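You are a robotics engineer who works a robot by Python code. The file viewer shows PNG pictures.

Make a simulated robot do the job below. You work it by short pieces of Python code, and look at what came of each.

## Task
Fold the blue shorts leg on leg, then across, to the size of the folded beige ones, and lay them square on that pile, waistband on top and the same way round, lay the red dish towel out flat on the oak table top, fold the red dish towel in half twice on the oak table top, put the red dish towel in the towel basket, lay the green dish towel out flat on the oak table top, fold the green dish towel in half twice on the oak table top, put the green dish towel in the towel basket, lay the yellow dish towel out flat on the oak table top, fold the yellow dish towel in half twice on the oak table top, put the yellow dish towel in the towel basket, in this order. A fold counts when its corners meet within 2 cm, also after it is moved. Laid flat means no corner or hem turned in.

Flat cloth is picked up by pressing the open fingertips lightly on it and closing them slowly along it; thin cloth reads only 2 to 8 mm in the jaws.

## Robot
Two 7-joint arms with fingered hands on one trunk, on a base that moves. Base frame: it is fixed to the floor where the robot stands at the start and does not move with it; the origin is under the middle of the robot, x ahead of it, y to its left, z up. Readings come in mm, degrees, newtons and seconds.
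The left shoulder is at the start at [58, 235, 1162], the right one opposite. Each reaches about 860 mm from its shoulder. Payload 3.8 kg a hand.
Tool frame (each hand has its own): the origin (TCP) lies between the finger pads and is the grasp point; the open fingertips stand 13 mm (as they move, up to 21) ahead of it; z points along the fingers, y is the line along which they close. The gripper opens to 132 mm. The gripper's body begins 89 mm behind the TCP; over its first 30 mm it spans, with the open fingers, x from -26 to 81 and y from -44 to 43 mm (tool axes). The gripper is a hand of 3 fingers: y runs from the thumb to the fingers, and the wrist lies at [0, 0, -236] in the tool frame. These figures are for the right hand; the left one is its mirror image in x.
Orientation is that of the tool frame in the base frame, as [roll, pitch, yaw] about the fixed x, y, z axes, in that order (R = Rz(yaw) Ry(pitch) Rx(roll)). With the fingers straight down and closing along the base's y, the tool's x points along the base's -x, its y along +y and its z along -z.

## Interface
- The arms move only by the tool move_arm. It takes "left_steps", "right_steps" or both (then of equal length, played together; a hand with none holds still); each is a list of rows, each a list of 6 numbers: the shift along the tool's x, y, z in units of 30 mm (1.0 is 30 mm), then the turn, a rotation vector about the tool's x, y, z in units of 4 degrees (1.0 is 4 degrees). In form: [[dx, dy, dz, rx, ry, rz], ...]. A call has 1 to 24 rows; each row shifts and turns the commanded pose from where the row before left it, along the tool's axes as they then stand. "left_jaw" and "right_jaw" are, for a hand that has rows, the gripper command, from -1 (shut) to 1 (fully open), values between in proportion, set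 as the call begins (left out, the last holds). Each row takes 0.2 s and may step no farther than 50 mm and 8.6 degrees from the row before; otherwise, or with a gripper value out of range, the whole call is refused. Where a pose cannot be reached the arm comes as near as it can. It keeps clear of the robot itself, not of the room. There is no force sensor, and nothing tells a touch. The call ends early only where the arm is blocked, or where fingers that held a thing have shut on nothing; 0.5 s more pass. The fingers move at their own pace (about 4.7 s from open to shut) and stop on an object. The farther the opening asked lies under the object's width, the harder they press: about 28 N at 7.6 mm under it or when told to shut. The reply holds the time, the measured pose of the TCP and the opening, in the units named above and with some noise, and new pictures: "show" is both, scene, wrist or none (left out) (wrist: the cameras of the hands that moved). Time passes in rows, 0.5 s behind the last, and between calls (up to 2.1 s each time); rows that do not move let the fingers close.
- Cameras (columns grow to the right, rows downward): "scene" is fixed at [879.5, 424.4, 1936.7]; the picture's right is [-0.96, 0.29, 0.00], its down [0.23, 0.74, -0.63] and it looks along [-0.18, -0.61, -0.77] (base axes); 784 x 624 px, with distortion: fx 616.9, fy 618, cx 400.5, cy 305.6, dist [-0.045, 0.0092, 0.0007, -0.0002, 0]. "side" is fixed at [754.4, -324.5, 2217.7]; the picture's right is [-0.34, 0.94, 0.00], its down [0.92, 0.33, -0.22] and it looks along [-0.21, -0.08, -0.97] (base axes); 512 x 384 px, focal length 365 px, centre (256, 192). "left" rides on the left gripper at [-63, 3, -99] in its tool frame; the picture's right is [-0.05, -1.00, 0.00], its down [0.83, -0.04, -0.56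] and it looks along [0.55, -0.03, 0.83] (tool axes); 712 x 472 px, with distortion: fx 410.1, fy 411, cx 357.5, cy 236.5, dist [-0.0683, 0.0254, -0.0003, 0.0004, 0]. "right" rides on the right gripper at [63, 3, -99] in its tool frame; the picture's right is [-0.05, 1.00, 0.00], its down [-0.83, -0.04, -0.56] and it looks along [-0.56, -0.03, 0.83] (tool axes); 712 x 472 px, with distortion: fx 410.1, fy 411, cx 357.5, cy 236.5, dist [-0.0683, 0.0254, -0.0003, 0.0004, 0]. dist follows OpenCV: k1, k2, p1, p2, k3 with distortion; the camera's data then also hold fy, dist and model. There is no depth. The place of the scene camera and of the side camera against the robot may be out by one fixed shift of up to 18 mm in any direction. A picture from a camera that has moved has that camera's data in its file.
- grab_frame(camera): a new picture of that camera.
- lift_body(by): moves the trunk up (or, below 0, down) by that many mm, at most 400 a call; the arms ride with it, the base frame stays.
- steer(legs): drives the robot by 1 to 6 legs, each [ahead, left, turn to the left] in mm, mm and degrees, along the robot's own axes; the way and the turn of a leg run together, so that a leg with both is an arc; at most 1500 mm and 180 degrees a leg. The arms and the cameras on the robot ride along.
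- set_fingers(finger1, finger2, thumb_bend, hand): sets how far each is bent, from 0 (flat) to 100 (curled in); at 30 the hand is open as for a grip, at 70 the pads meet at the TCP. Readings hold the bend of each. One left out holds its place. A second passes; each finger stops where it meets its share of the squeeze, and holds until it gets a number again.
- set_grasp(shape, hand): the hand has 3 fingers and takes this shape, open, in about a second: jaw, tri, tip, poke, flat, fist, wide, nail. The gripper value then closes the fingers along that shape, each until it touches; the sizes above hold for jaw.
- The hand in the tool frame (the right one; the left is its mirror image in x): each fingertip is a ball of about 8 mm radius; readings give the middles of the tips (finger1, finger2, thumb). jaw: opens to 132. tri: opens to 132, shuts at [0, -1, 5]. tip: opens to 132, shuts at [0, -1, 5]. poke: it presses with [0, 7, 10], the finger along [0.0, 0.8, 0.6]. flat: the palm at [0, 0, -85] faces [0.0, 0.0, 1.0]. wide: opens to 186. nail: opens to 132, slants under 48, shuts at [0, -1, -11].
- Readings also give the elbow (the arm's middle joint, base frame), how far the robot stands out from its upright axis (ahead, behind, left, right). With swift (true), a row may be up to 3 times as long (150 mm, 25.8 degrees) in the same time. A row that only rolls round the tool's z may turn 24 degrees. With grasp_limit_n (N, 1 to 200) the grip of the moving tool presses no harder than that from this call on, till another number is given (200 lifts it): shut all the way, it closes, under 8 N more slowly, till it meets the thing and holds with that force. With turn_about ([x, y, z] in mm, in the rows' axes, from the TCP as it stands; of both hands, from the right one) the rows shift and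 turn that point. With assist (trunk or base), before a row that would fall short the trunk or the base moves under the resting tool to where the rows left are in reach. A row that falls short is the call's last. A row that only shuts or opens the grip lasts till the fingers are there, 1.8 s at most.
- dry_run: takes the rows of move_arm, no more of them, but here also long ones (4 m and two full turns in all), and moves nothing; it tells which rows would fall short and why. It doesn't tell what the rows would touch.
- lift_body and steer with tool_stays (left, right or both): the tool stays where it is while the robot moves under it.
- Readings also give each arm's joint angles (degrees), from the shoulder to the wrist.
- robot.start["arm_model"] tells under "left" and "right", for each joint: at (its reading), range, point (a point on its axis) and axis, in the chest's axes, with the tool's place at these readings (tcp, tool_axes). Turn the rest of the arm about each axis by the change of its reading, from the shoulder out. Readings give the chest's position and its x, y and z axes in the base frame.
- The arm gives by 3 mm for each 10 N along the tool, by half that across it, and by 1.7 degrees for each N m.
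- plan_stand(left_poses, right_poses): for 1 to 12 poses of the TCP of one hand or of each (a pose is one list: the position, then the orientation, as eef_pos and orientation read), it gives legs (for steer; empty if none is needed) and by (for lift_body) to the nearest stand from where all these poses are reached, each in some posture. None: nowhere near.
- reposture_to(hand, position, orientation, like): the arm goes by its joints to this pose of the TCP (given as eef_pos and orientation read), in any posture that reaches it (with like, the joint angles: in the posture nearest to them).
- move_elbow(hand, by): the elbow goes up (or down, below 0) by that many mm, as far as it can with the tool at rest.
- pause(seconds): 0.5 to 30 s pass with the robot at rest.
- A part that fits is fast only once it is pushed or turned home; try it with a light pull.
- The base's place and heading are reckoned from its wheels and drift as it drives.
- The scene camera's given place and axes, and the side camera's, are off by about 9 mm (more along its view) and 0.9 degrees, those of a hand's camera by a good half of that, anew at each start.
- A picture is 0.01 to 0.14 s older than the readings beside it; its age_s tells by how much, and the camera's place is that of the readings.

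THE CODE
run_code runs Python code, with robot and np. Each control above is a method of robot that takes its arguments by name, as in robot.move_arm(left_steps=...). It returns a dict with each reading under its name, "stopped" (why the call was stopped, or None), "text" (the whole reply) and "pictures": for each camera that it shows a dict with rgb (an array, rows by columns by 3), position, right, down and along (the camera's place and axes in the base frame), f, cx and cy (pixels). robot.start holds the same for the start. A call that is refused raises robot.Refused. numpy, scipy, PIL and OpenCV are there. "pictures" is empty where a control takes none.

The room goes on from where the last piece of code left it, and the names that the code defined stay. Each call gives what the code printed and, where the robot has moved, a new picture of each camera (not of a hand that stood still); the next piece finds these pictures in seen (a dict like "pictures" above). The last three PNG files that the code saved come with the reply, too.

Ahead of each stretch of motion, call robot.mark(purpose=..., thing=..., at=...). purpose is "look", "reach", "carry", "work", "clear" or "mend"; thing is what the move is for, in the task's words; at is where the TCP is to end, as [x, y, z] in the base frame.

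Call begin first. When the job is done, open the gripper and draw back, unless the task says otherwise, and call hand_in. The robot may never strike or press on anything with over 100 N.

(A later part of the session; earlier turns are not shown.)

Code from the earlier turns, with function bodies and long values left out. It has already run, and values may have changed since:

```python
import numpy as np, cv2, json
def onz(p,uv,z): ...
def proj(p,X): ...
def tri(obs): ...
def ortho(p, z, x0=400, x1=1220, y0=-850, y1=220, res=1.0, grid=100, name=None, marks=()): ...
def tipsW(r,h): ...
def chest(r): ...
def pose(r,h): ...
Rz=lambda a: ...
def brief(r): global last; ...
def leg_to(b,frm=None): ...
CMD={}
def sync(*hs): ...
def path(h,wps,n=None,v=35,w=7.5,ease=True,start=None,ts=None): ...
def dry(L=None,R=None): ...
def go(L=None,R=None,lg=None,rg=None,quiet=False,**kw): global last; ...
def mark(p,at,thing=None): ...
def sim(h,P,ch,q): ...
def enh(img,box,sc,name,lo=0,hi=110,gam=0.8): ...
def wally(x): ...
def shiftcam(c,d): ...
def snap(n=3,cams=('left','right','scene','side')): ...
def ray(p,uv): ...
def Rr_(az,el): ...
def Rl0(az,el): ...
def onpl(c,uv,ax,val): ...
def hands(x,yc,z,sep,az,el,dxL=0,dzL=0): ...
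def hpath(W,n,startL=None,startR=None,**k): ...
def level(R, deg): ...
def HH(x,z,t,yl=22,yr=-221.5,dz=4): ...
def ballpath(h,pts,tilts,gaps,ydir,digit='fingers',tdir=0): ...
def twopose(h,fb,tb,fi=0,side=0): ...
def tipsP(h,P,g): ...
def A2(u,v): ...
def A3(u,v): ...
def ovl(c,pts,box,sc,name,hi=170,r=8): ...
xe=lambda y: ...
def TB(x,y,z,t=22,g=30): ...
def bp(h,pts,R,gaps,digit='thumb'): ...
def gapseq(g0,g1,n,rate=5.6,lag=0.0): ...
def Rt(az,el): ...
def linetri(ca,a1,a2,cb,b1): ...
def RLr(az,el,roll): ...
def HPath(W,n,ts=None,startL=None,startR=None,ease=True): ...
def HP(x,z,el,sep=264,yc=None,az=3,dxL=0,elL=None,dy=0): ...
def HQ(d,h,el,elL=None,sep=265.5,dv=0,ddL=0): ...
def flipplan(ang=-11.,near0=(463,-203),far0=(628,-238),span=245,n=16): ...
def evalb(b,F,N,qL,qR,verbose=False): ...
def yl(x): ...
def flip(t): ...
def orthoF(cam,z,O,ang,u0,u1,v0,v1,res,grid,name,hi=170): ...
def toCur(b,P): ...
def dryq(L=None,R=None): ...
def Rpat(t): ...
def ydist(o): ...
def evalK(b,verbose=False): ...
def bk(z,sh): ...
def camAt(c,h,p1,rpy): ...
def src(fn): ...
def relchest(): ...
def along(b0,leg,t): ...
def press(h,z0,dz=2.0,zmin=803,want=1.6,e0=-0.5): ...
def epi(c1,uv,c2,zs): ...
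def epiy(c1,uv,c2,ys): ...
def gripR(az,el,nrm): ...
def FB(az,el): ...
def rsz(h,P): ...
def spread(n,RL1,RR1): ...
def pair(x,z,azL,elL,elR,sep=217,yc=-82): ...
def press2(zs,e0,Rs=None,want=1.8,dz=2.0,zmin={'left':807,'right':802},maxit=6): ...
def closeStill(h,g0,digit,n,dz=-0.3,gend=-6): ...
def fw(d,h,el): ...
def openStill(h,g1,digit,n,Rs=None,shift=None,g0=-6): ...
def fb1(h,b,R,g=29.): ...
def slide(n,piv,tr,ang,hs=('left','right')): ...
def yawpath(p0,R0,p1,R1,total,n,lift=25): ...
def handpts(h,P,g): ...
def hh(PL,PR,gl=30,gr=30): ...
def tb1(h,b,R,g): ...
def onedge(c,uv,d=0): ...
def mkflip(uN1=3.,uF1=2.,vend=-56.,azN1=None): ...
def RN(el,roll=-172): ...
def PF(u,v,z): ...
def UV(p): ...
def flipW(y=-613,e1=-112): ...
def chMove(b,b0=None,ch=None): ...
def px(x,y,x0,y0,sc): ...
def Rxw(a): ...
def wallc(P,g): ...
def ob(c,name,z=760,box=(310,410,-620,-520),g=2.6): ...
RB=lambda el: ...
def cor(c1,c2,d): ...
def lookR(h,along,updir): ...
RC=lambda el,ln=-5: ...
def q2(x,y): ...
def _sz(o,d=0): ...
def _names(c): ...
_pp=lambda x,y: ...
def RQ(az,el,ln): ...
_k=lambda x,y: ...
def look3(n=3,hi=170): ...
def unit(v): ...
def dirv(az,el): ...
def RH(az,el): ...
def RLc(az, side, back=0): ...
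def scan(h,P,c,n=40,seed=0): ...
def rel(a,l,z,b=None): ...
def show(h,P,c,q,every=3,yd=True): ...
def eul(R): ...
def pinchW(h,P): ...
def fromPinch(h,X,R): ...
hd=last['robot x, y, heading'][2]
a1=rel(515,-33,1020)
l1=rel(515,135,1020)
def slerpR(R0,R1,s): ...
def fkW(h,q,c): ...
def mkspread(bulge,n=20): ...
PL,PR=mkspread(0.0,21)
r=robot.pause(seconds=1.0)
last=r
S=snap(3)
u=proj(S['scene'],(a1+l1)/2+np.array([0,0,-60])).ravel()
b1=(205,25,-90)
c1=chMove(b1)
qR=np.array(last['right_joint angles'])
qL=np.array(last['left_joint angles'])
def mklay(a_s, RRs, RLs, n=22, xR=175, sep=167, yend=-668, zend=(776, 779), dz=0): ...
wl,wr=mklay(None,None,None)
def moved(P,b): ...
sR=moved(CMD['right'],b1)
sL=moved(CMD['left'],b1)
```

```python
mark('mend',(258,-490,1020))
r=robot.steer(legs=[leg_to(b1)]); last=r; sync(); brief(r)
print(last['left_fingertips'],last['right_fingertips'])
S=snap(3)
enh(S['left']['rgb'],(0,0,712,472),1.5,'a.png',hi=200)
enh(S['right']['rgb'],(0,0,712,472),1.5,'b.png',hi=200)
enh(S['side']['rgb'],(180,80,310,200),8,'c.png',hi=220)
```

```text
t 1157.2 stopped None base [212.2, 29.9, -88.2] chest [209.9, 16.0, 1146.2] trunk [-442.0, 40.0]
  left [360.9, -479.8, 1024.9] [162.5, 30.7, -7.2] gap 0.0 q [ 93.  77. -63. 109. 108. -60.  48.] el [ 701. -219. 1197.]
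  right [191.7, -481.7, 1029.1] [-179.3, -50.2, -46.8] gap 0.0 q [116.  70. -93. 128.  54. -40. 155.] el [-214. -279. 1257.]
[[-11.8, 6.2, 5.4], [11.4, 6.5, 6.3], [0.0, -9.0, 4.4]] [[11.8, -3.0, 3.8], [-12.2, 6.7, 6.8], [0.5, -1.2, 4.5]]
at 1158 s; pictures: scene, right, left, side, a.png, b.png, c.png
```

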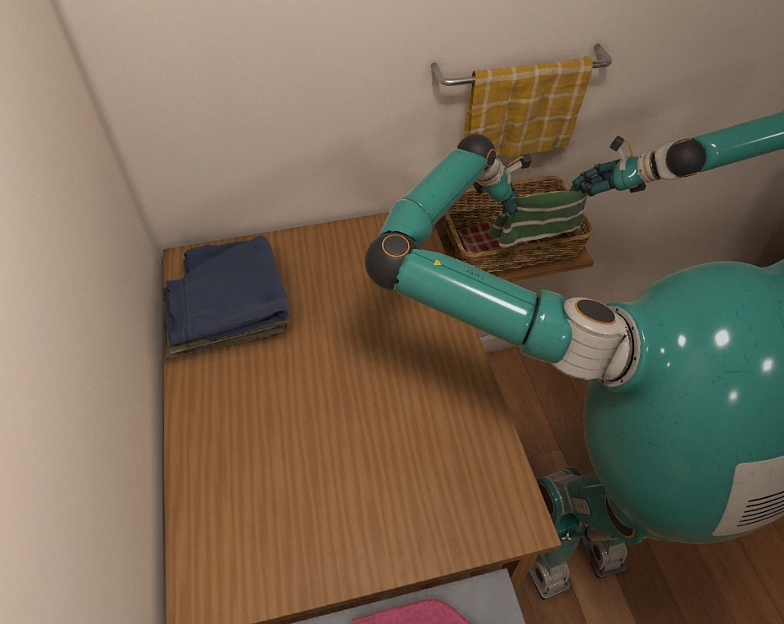

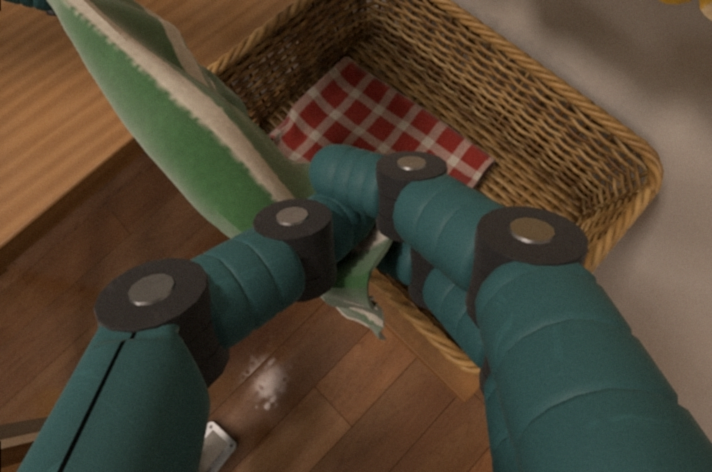

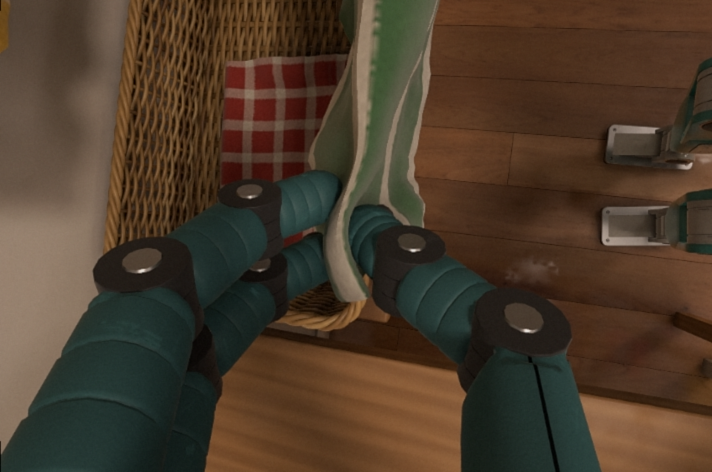

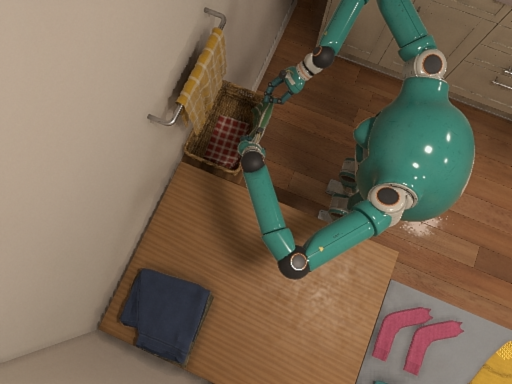

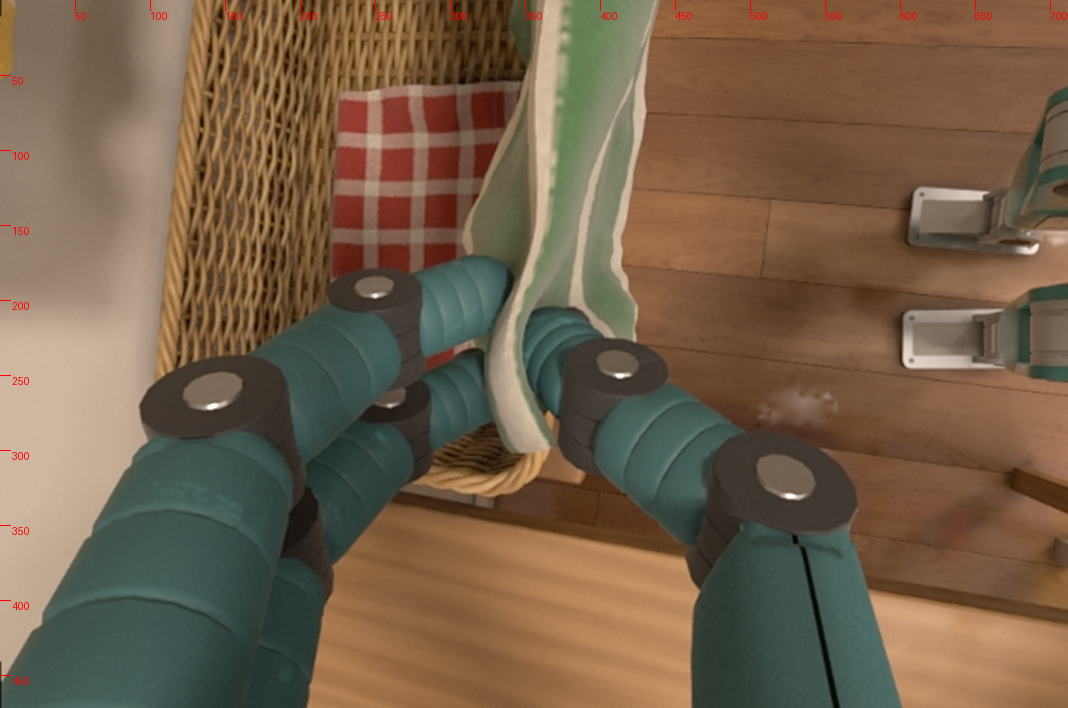

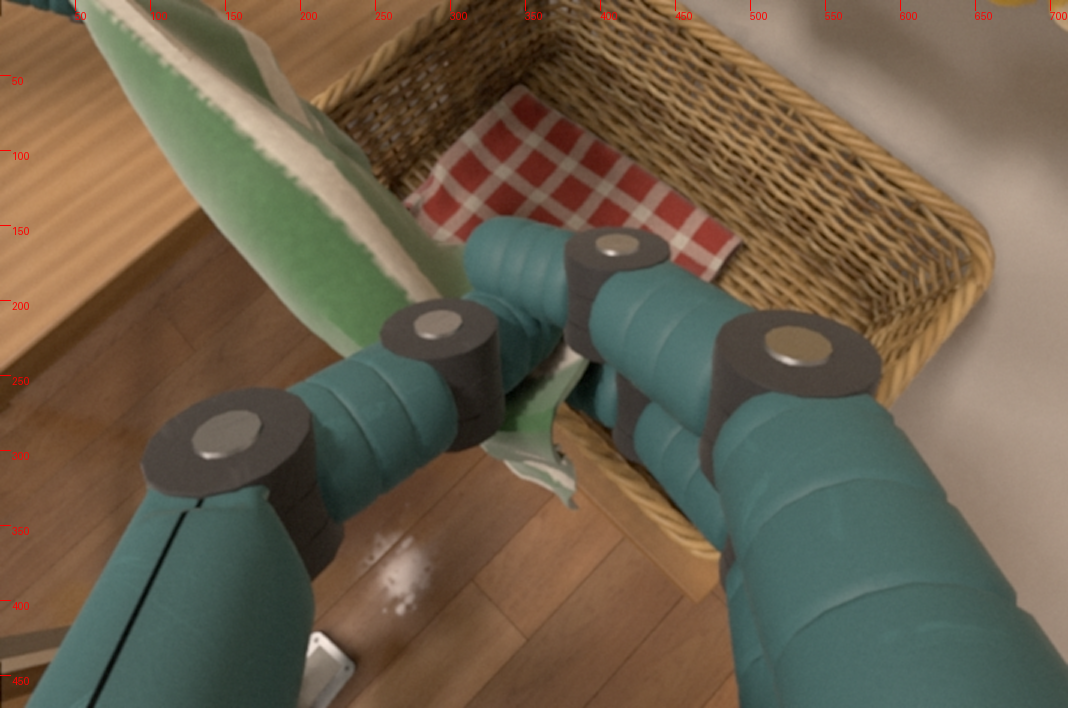

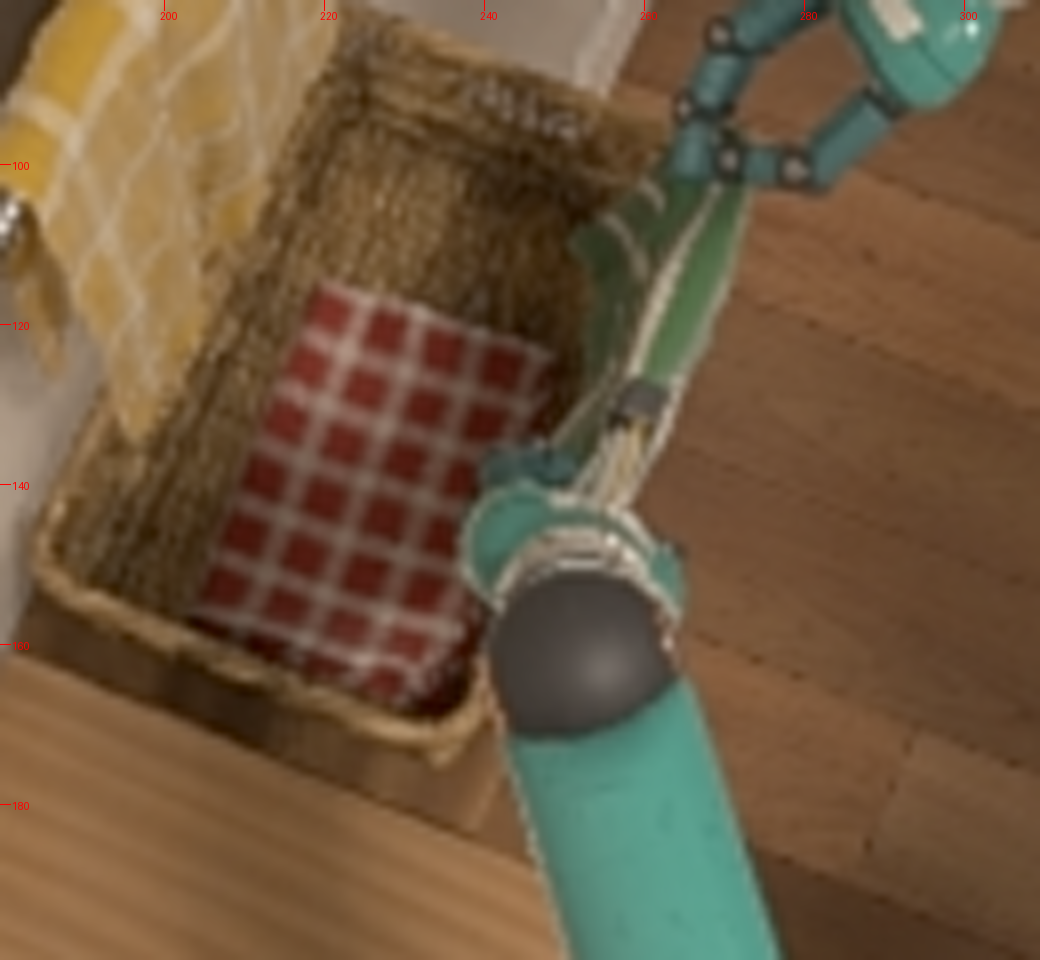

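```python
print('red -x-y',tri([(S['right'],(742/1.5,240/1.5)),(S['left'],(340/1.5,93/1.5))]))
print('red +x-y',onz(S['right'],(522/1.5,86/1.5),753))
print('side', onz(S['side'],(219.7,115),753), onz(S['side'],(248.7,123.3),755))
ortho(S['right'],845,40,460,-770,-440,res=0.45,grid=20,name='a.png')
ortho(S['left'],845,40,460,-770,-440,res=0.45,grid=20,name='b.png')
enh(S['scene']['rgb'],(470,160,610,270),7,'c.png',hi=220)
for h in ('left','right'):
    X=tipsW(last,h); print(h,[np.round(proj(S['scene'],x).ravel(),1).tolist() for x in X],[np.round(proj(S['side'],x).ravel(),1).tolist() for x in X])
```

```text
red -x-y (array([ 201.1, -681.8,  764.6]), [3.2196504990734973, 3.2196504990733783])
red +x-y [ 402.6 -679.6  753. ]
side [ 188.  -692.4  753. ] [ 181.8 -561.9  755. ]
left [[512.8, 199.6], [503.3, 204.6], [510.4, 207.7]] [[251.3, 140.8], [248.6, 146.8], [254.0, 145.7]]
right [[574.0, 184.7], [578.9, 191.3], [576.2, 188.4]] [[265.4, 102.5], [267.6, 101.5], [266.9, 102.6]]
at 1158 s; pictures: a.png, b.png, c.png
```

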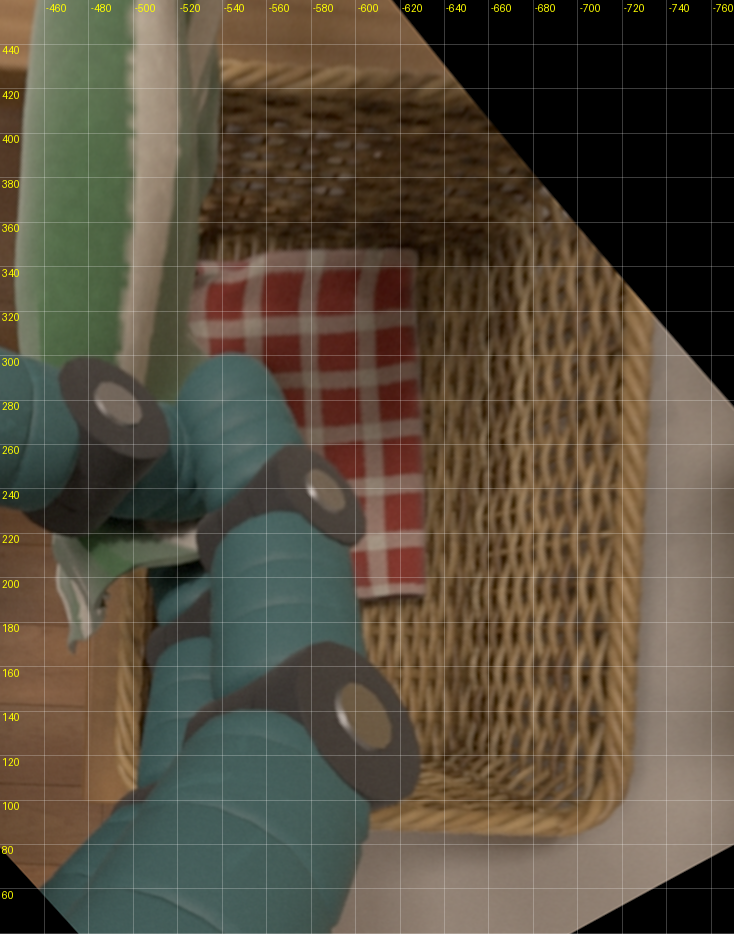

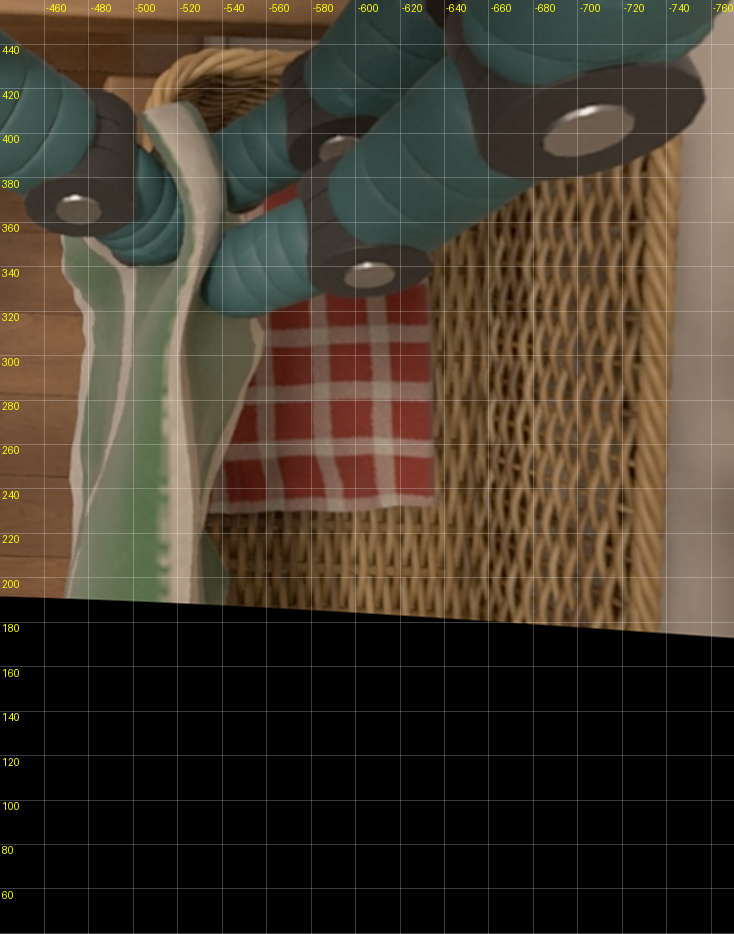

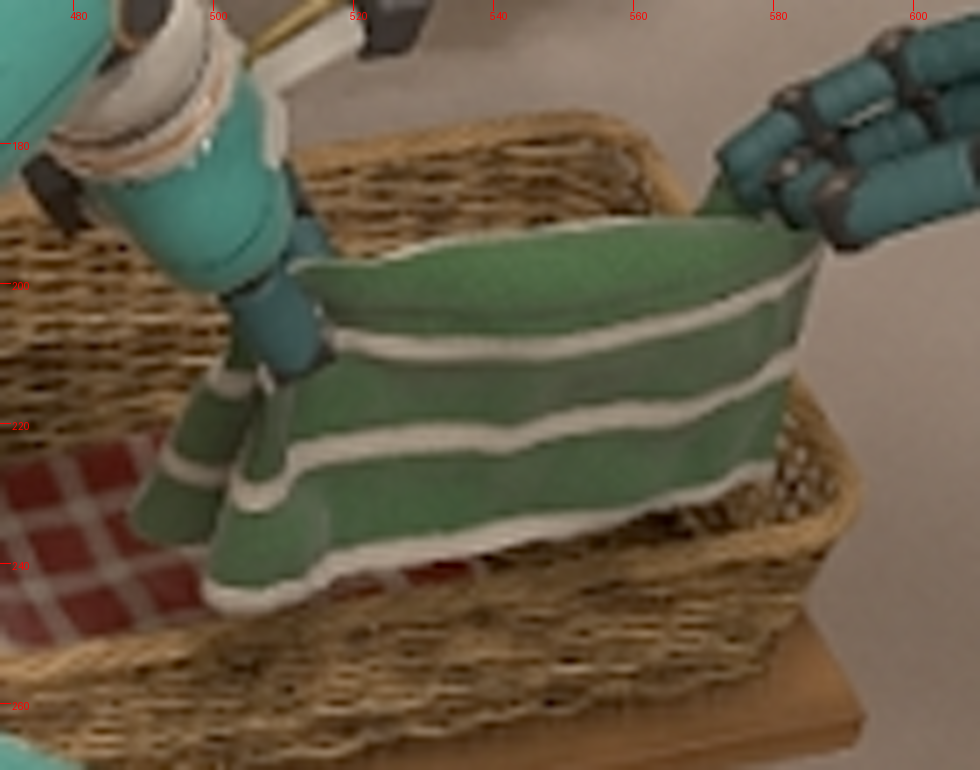

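```python
print('A corner',onz(S['side'],(251,109.5),905), 'AB far',tri([(S['left'],(470/1.5,236/1.5)),(S['scene'],(489,233))]), onz(S['left'],(470/1.5,236/1.5),895))
print('C corner',tri([(S['right'],(577/1.5,507/1.5)),(S['scene'],(580,226))]))
ch=chest(last); qR=np.array(last['right_joint angles']); qL=np.array(last['left_joint angles'])
def mklay(xR=187,sep=167,W=None,dy=8,rot=-2):
    wr=[];wl=[]
    for y,z,(az,el),(sd_,bk) in W:
        zr,zl=(z,z) if np.isscalar(z) else z
        wr.append(fromPinch('right',(xR,y+dy+2,zr),RH(az,el))); wl.append(fromPinch('left',(xR+sep,y+dy+2+sep*np.sin(np.radians(rot)),zl),RLc(-90+rot,sd_,bk)))
    return wl,wr
W1=[(-448,985,(-44,-40),(31,14)),(-447,935,(-44,-41),(30,14)),(-490,922,(-48,-43),(29,14)),(-545,918,(-54,-46),(27,15)),(-585,886,(-58,-52),(23,18))]
wl,wr=mklay(W=W1)
ts=[0.2,0.38,0.58,0.8,1.0]
PL=path('left',wl,n=14,ts=ts); PR=path('right',wr,n=14,ts=ts)
print([round(np.linalg.norm(pinchW('left',a)-pinchW('right',b))) for a,b in zip(PL,PR)], rsz('right',PR))
oR=show('right',PR,ch,qR,2); oL=show('left',PL,ch,qL,4)
```

```text
A corner [ 185.2 -548.4  905. ] AB far (array([ 324.5, -568.5,  836.6]), [21.14678193399787, 21.14678193399784]) [ 315.8 -536.1  895. ]
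C corner (array([ 165. , -469.7,  916.7]), [0.4665800229044035, 0.46658002290424816])
[167, 167, 167, 167, 167, 167, 167, 167, 167, 167, 167, 167, 167, 167] ([14, 26, 19, 22, 24, 11, 19, 21, 19, 20, 19, 19, 21, 11], [0.4, 0.9, 0.9, 0.4, 0.4, 1.1, 1.7, 1.7, 2.3, 2.3, 2.4, 2.8, 2.8, 1.4])
r 1 0.2 [112.  71. -91. 135.  48. -43. 160.] el [-224. -276. 1244.] tcp [ 189. -447. 1011.] 198 (319, 417, 395)
r 3 0.1 [105.  69. -91. 136.  39. -45. 162.] el [-225. -283. 1216.] tcp [ 188. -436.  973.] 210 (332, 410, 403)
r 5 0.1 [100.  67. -92. 134.  34. -46. 164.] el [-220. -292. 1192.] tcp [ 189. -439.  939.] 209 (335, 401, 400)
r 7 0.1 [102.  63. -93. 126.  38. -44. 162.] el [-204. -303. 1194.] tcp [ 189. -478.  931.] 172 (304, 391, 365)
r 9 0.1 [105.  60. -95. 118.  44. -43. 161.] el [-184. -314. 1202.] tcp [ 189. -517.  928.] 134 (269, 381, 330)
r 11 0.1 [108.  55. -98. 108.  53. -42. 157.] el [-158. -327. 1209.] tcp [ 189. -552.  918.] 104 (234, 370, 293)
r 13 0.1 [ 109.   51. -100.  100.   59.  -40.  153.] el [-135. -337. 1203.] tcp [ 190. -575.  894.] 95 (215, 361, 265)
l 3 0.1 [ 88.  78. -66. 116. 103. -55.  47.] el [ 710. -209. 1181.] tcp [ 357. -443.  970.] 202 (261, 533, 338)
l 7 0.2 [ 86.  71. -69. 106. 100. -54.  43.] el [ 691. -235. 1157.] tcp [ 357. -485.  928.] 165 (228, 506, 297)
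l 11 0.1 [ 89.  62. -70.  89.  98. -57.  37.] el [ 651. -273. 1145.] tcp [ 357. -559.  915.] 98 (168, 466, 233)
l 13 0.0 [ 89.  58. -72.  85.  95. -55.  36.] el [ 636. -284. 1135.] tcp [ 356. -580.  892.] 85 (163, 454, 218)
at 1158 s; pictures: none, as the robot has not moved
```

```python
W1=[(-424,985,(-42,-41),(31,14)),(-424,930,(-42,-42),(30,14)),(-485,918,(-47,-43),(29,14)),(-545,915,(-54,-46),(27,15)),(-580,888,(-58,-52),(23,18))]
wl,wr=mklay(W=W1)
PL=path('left',wl,n=18,ts=ts); PR=path('right',wr,n=18,ts=ts)
oR=sim('right',PR,ch,qR); print(max(x[0] for x in oR), np.max([x[1] for x in oR],0).round())
mark('mend',(PL[-1][0]+PR[-1][0])/2)
r=go(L=PL,R=PR)
print(last['left_fingertips'],last['right_fingertips'])
def look4(n=2):
    S=snap(n)
    from PIL import Image
    enh(S['left']['rgb'],(0,0,712,472),1.5,'a.png',hi=200)
    enh(S['right']['rgb'],(0,0,712,472),1.5,'b.png',hi=200)
    A=Image.fromarray(S['scene']['rgb'][165:285,440:610].astype('uint8')).resize((1020,720),Image.BICUBIC)
    B=Image.fromarray(S['side']['rgb'][80:185,185:285].astype('uint8')).resize((686,720),Image.BICUBIC)
    C=Image.new('RGB',(1706,720)); C.paste(A,(0,0)); C.paste(B,(1020,0))
    C=Image.fromarray(np.clip(255*(np.asarray(C)/210.)**0.8,0,255).astype('uint8')); C.save('c.png')
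    return S
S=look4()
```

```text
0.18983492141473196 [115.  72. -91. 140.  58. -41. 164.]
t 1162.0 stopped None base [212.3, 29.8, -88.2] chest [210.0, 15.5, 1145.8] trunk [-442.0, 40.0]
  left [356.8, -575.4, 894.1] [160.7, 21.9, -9.6] gap 0.0 q [ 89.  59. -71.  86.  94. -56.  37.] el [ 640. -282. 1134.]
  right [189.6, -570.5, 896.9] [179.9, -38.0, -58.1] gap 0.0 q [ 97.  52. -84. 102.  57. -51. 146.] el [-155. -333. 1152.]
  err left [ 0.3 -0.1  0.2] [ 0.1  0.1 -0.2] gap 0.0 tipz [895.7 886.3 887.5]
  err right [-0.2 -0.5  0.5] [-0.   0.1 -0.2] gap 0.0 tipz [901.2 884.  893.7]
[[-11.8, 6.2, 5.4], [11.4, 6.5, 6.3], [0.0, -9.0, 4.4]] [[11.8, -3.0, 3.8], [-12.2, 6.7, 6.8], [0.5, -1.2, 4.5]]
at 1162 s; pictures: scene, right, left, side, a.png, b.png, c.png
```

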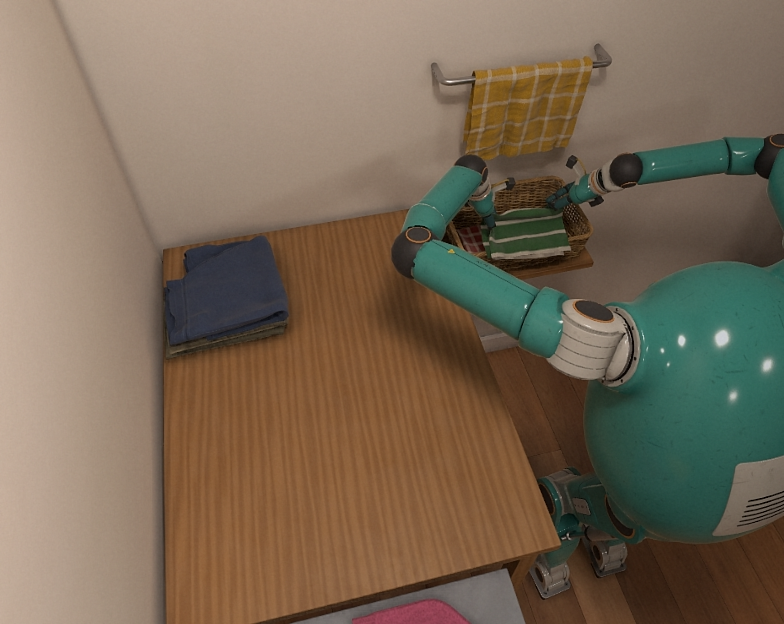

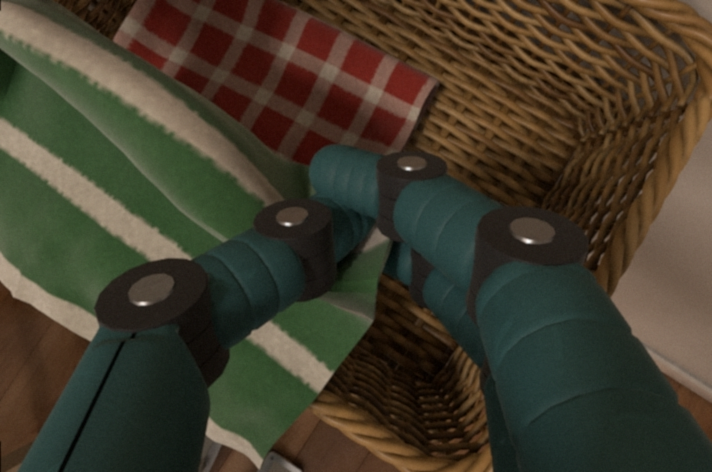

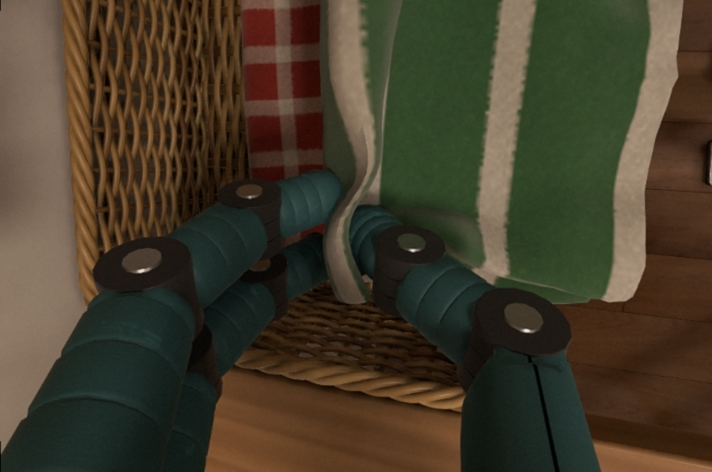

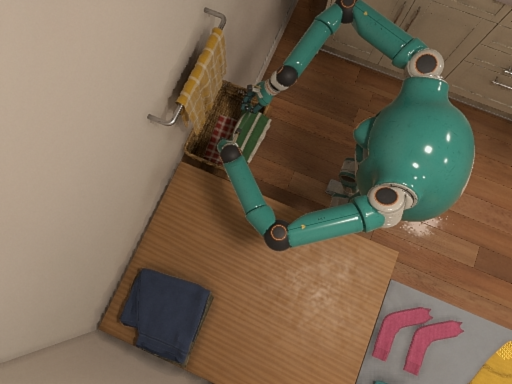

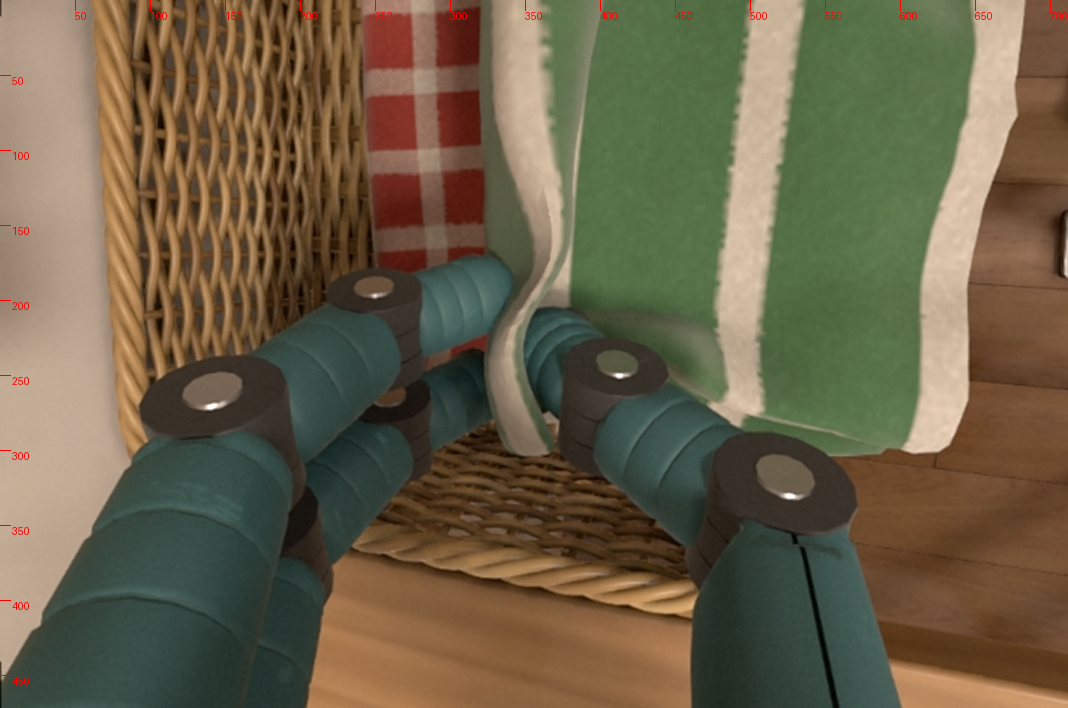

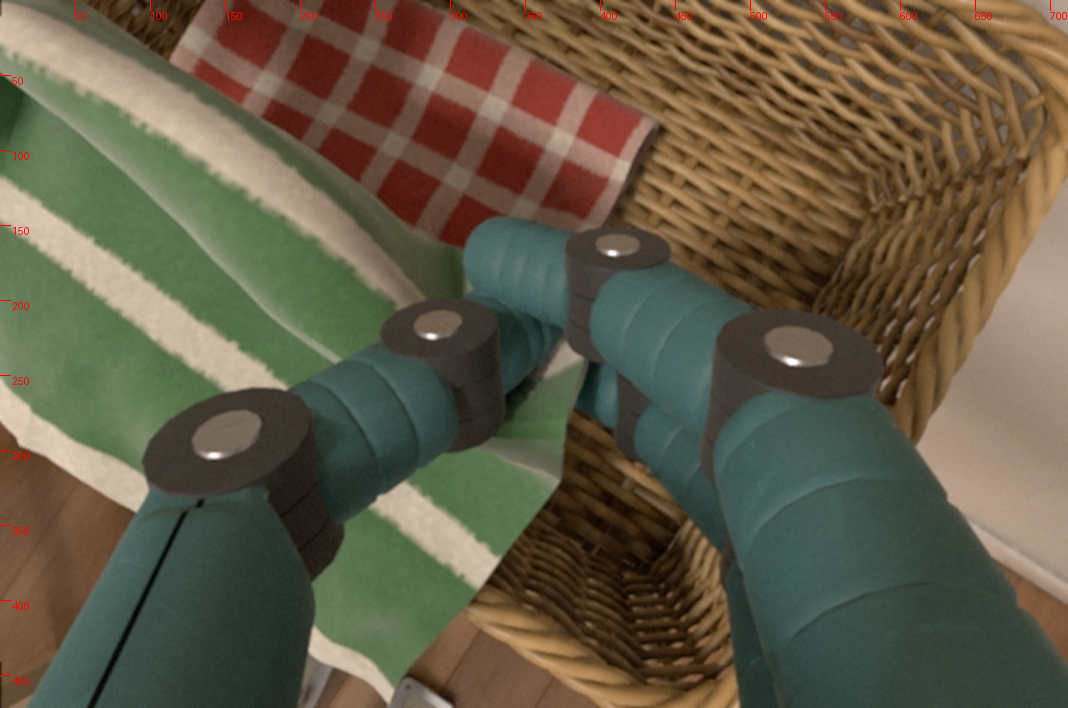

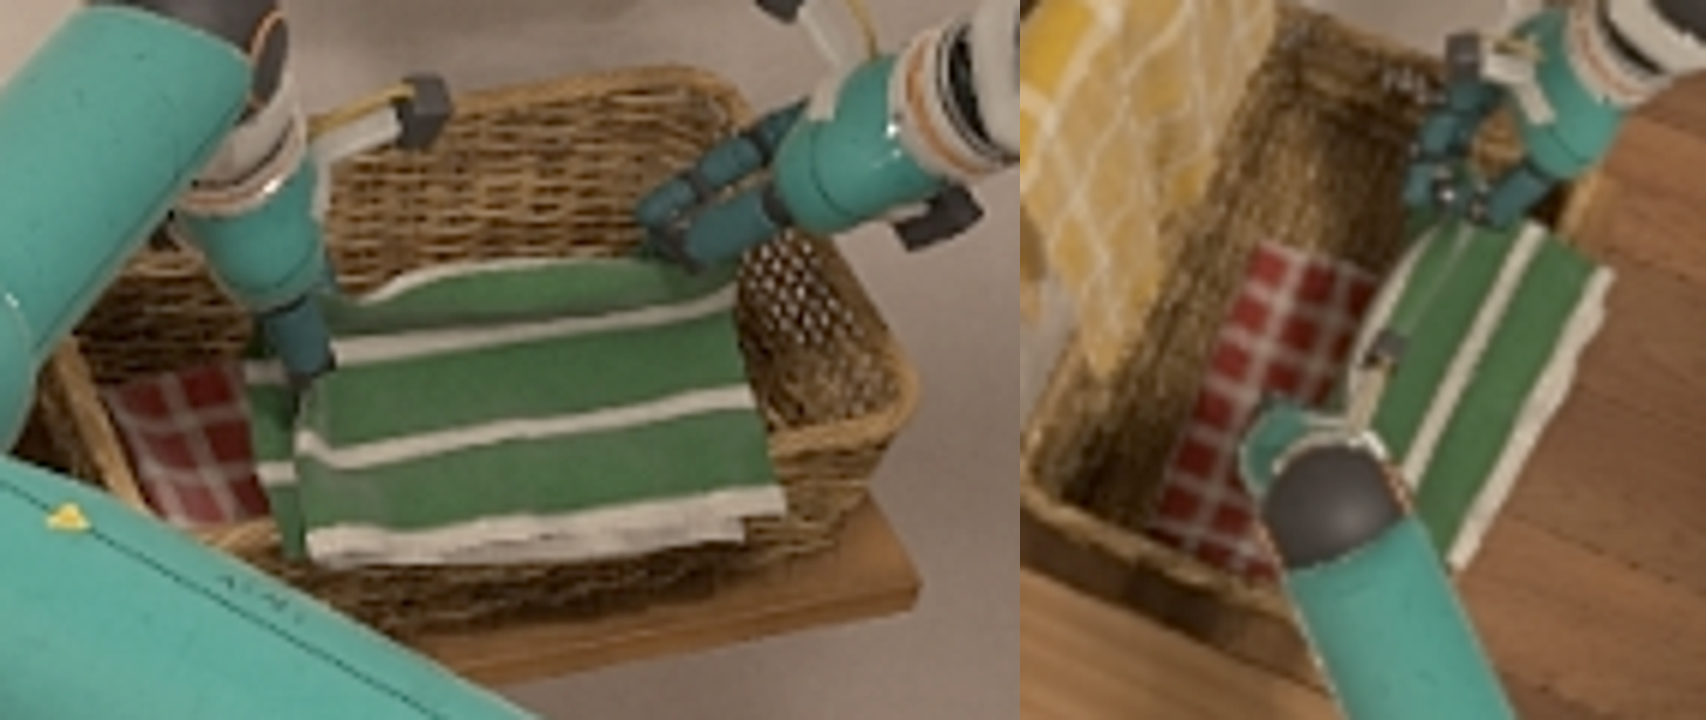

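```python
S=snap(8,('scene','side'))
enh(S['scene']['rgb'],(475,200,585,270),10,'a.png',hi=200)
enh(S['side']['rgb'],(228,100,282,170),13,'b.png',hi=220)
```

```text
at 1162 s; pictures: a.png, b.png
```

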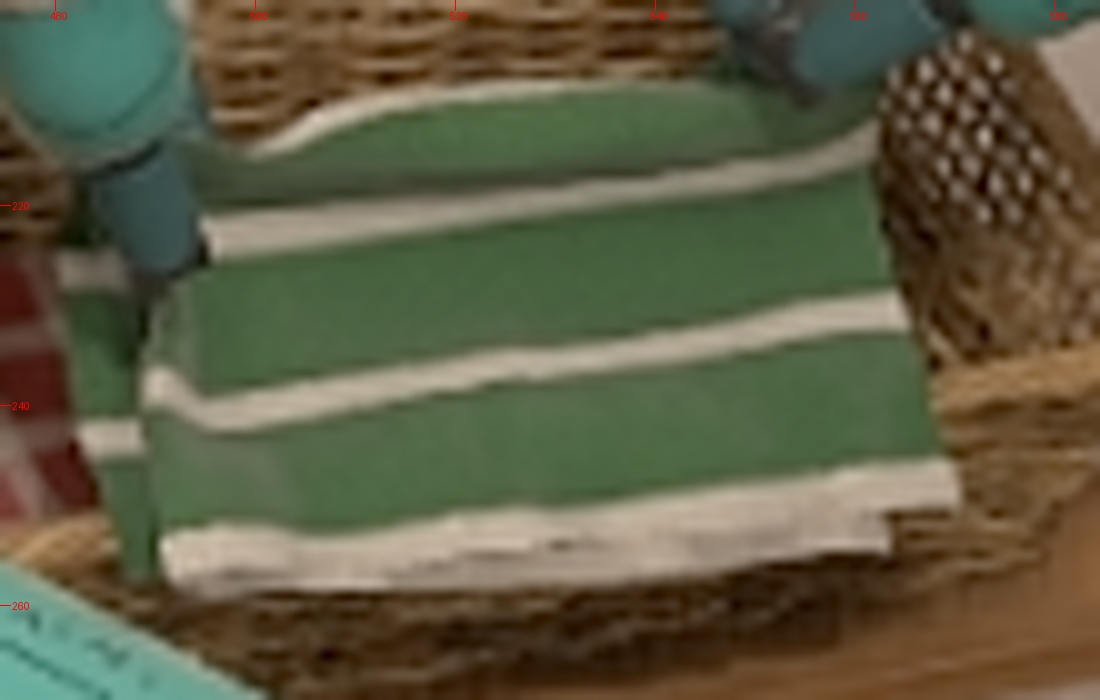

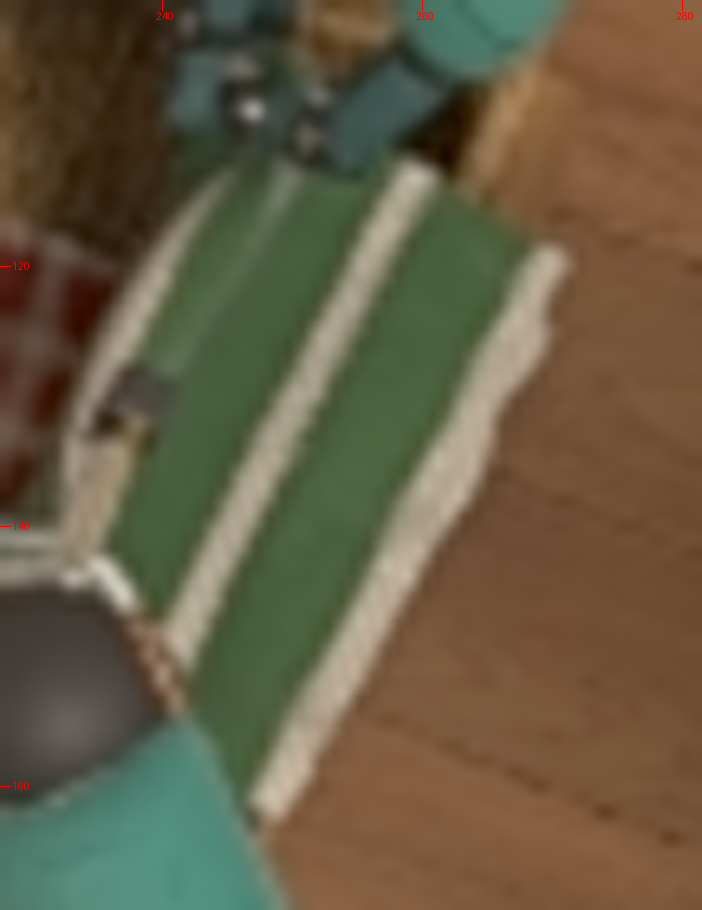

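```python
ch=chest(last); qR=np.array(last['right_joint angles']); qL=np.array(last['left_joint angles'])
W2=[(-606,848,(-60,-57),(19,21)),(-630,810,(-62,-60),(16,24)),(-655,(786,789),(-64,-62),(14,26)),(-670,(778,781),(-65,-63),(14,26))]
wl,wr=mklay(W=W2,sep=169)
ts2=[0.28,0.55,0.8,1.0]
PL=path('left',wl,n=14,ts=ts2); PR=path('right',wr,n=14,ts=ts2)
oR=show('right',PR,ch,qR,7); oL=show('left',PL,ch,qL,7); print(hh(PL,PR,0,0))
mark('mend',(PL[-1][0]+PR[-1][0])/2)
r=go(L=PL,R=PR)
print(last['left_fingertips'],last['right_fingertips'])
S=look4(3)
```

```text
r 6 0.2 [ 95.  40. -87.  79.  66. -48. 134.] el [-102. -349. 1118.] tcp [ 190. -616.  824.] 91 (196, 351, 207)
r 13 0.1 [ 93.  29. -85.  55.  76. -48. 120.] el [ -45. -353. 1089.] tcp [ 190. -662.  786.] 61 (185, 350, 154)
l 6 0.0 [ 87.  50. -76.  76.  82. -48.  39.] el [ 604. -301. 1101.] tcp [ 358. -620.  822.] 80 (189, 436, 201)
l 13 0.1 [ 86.  41. -77.  59.  82. -45.  32.] el [ 560. -316. 1077.] tcp [ 358. -664.  787.] 62 (194, 418, 167)
[109, 106, 102, 99, 96, 93, 90, 88, 86, 85, 83, 82, 82, 81]
t 1165.3 stopped None base [212.3, 29.8, -88.2] chest [210.1, 15.9, 1146.4] trunk [-442.0, 40.0]
  left [357.0, -664.2, 787.1] [153.5, 12.8, -8.3] gap 0.0 q [ 86.  40. -76.  59.  82. -45.  31.] el [ 559. -316. 1076.]
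  right [190.3, -662.0, 785.5] [179.7, -27.0, -65.0] gap 0.0 q [ 93.  29. -85.  55.  75. -48. 120.] el [ -44. -352. 1087.]
  err left [-0.6  0.2  0.1] [ 0.2  0.2 -0.1] gap 0.0 tipz [787.7 781.9 779.3]
  err right [-0.2 -0.3 -0.4] [-0.1  0.2 -0.1] gap 0.0 tipz [787.5 773.9 781.7]
[[-11.8, 6.2, 5.4], [11.4, 6.5, 6.3], [0.0, -9.0, 4.4]] [[11.8, -3.0, 3.8], [-12.2, 6.7, 6.8], [0.5, -1.2, 4.5]]
at 1165 s; pictures: scene, right, left, side, a.png, b.png, c.png
```

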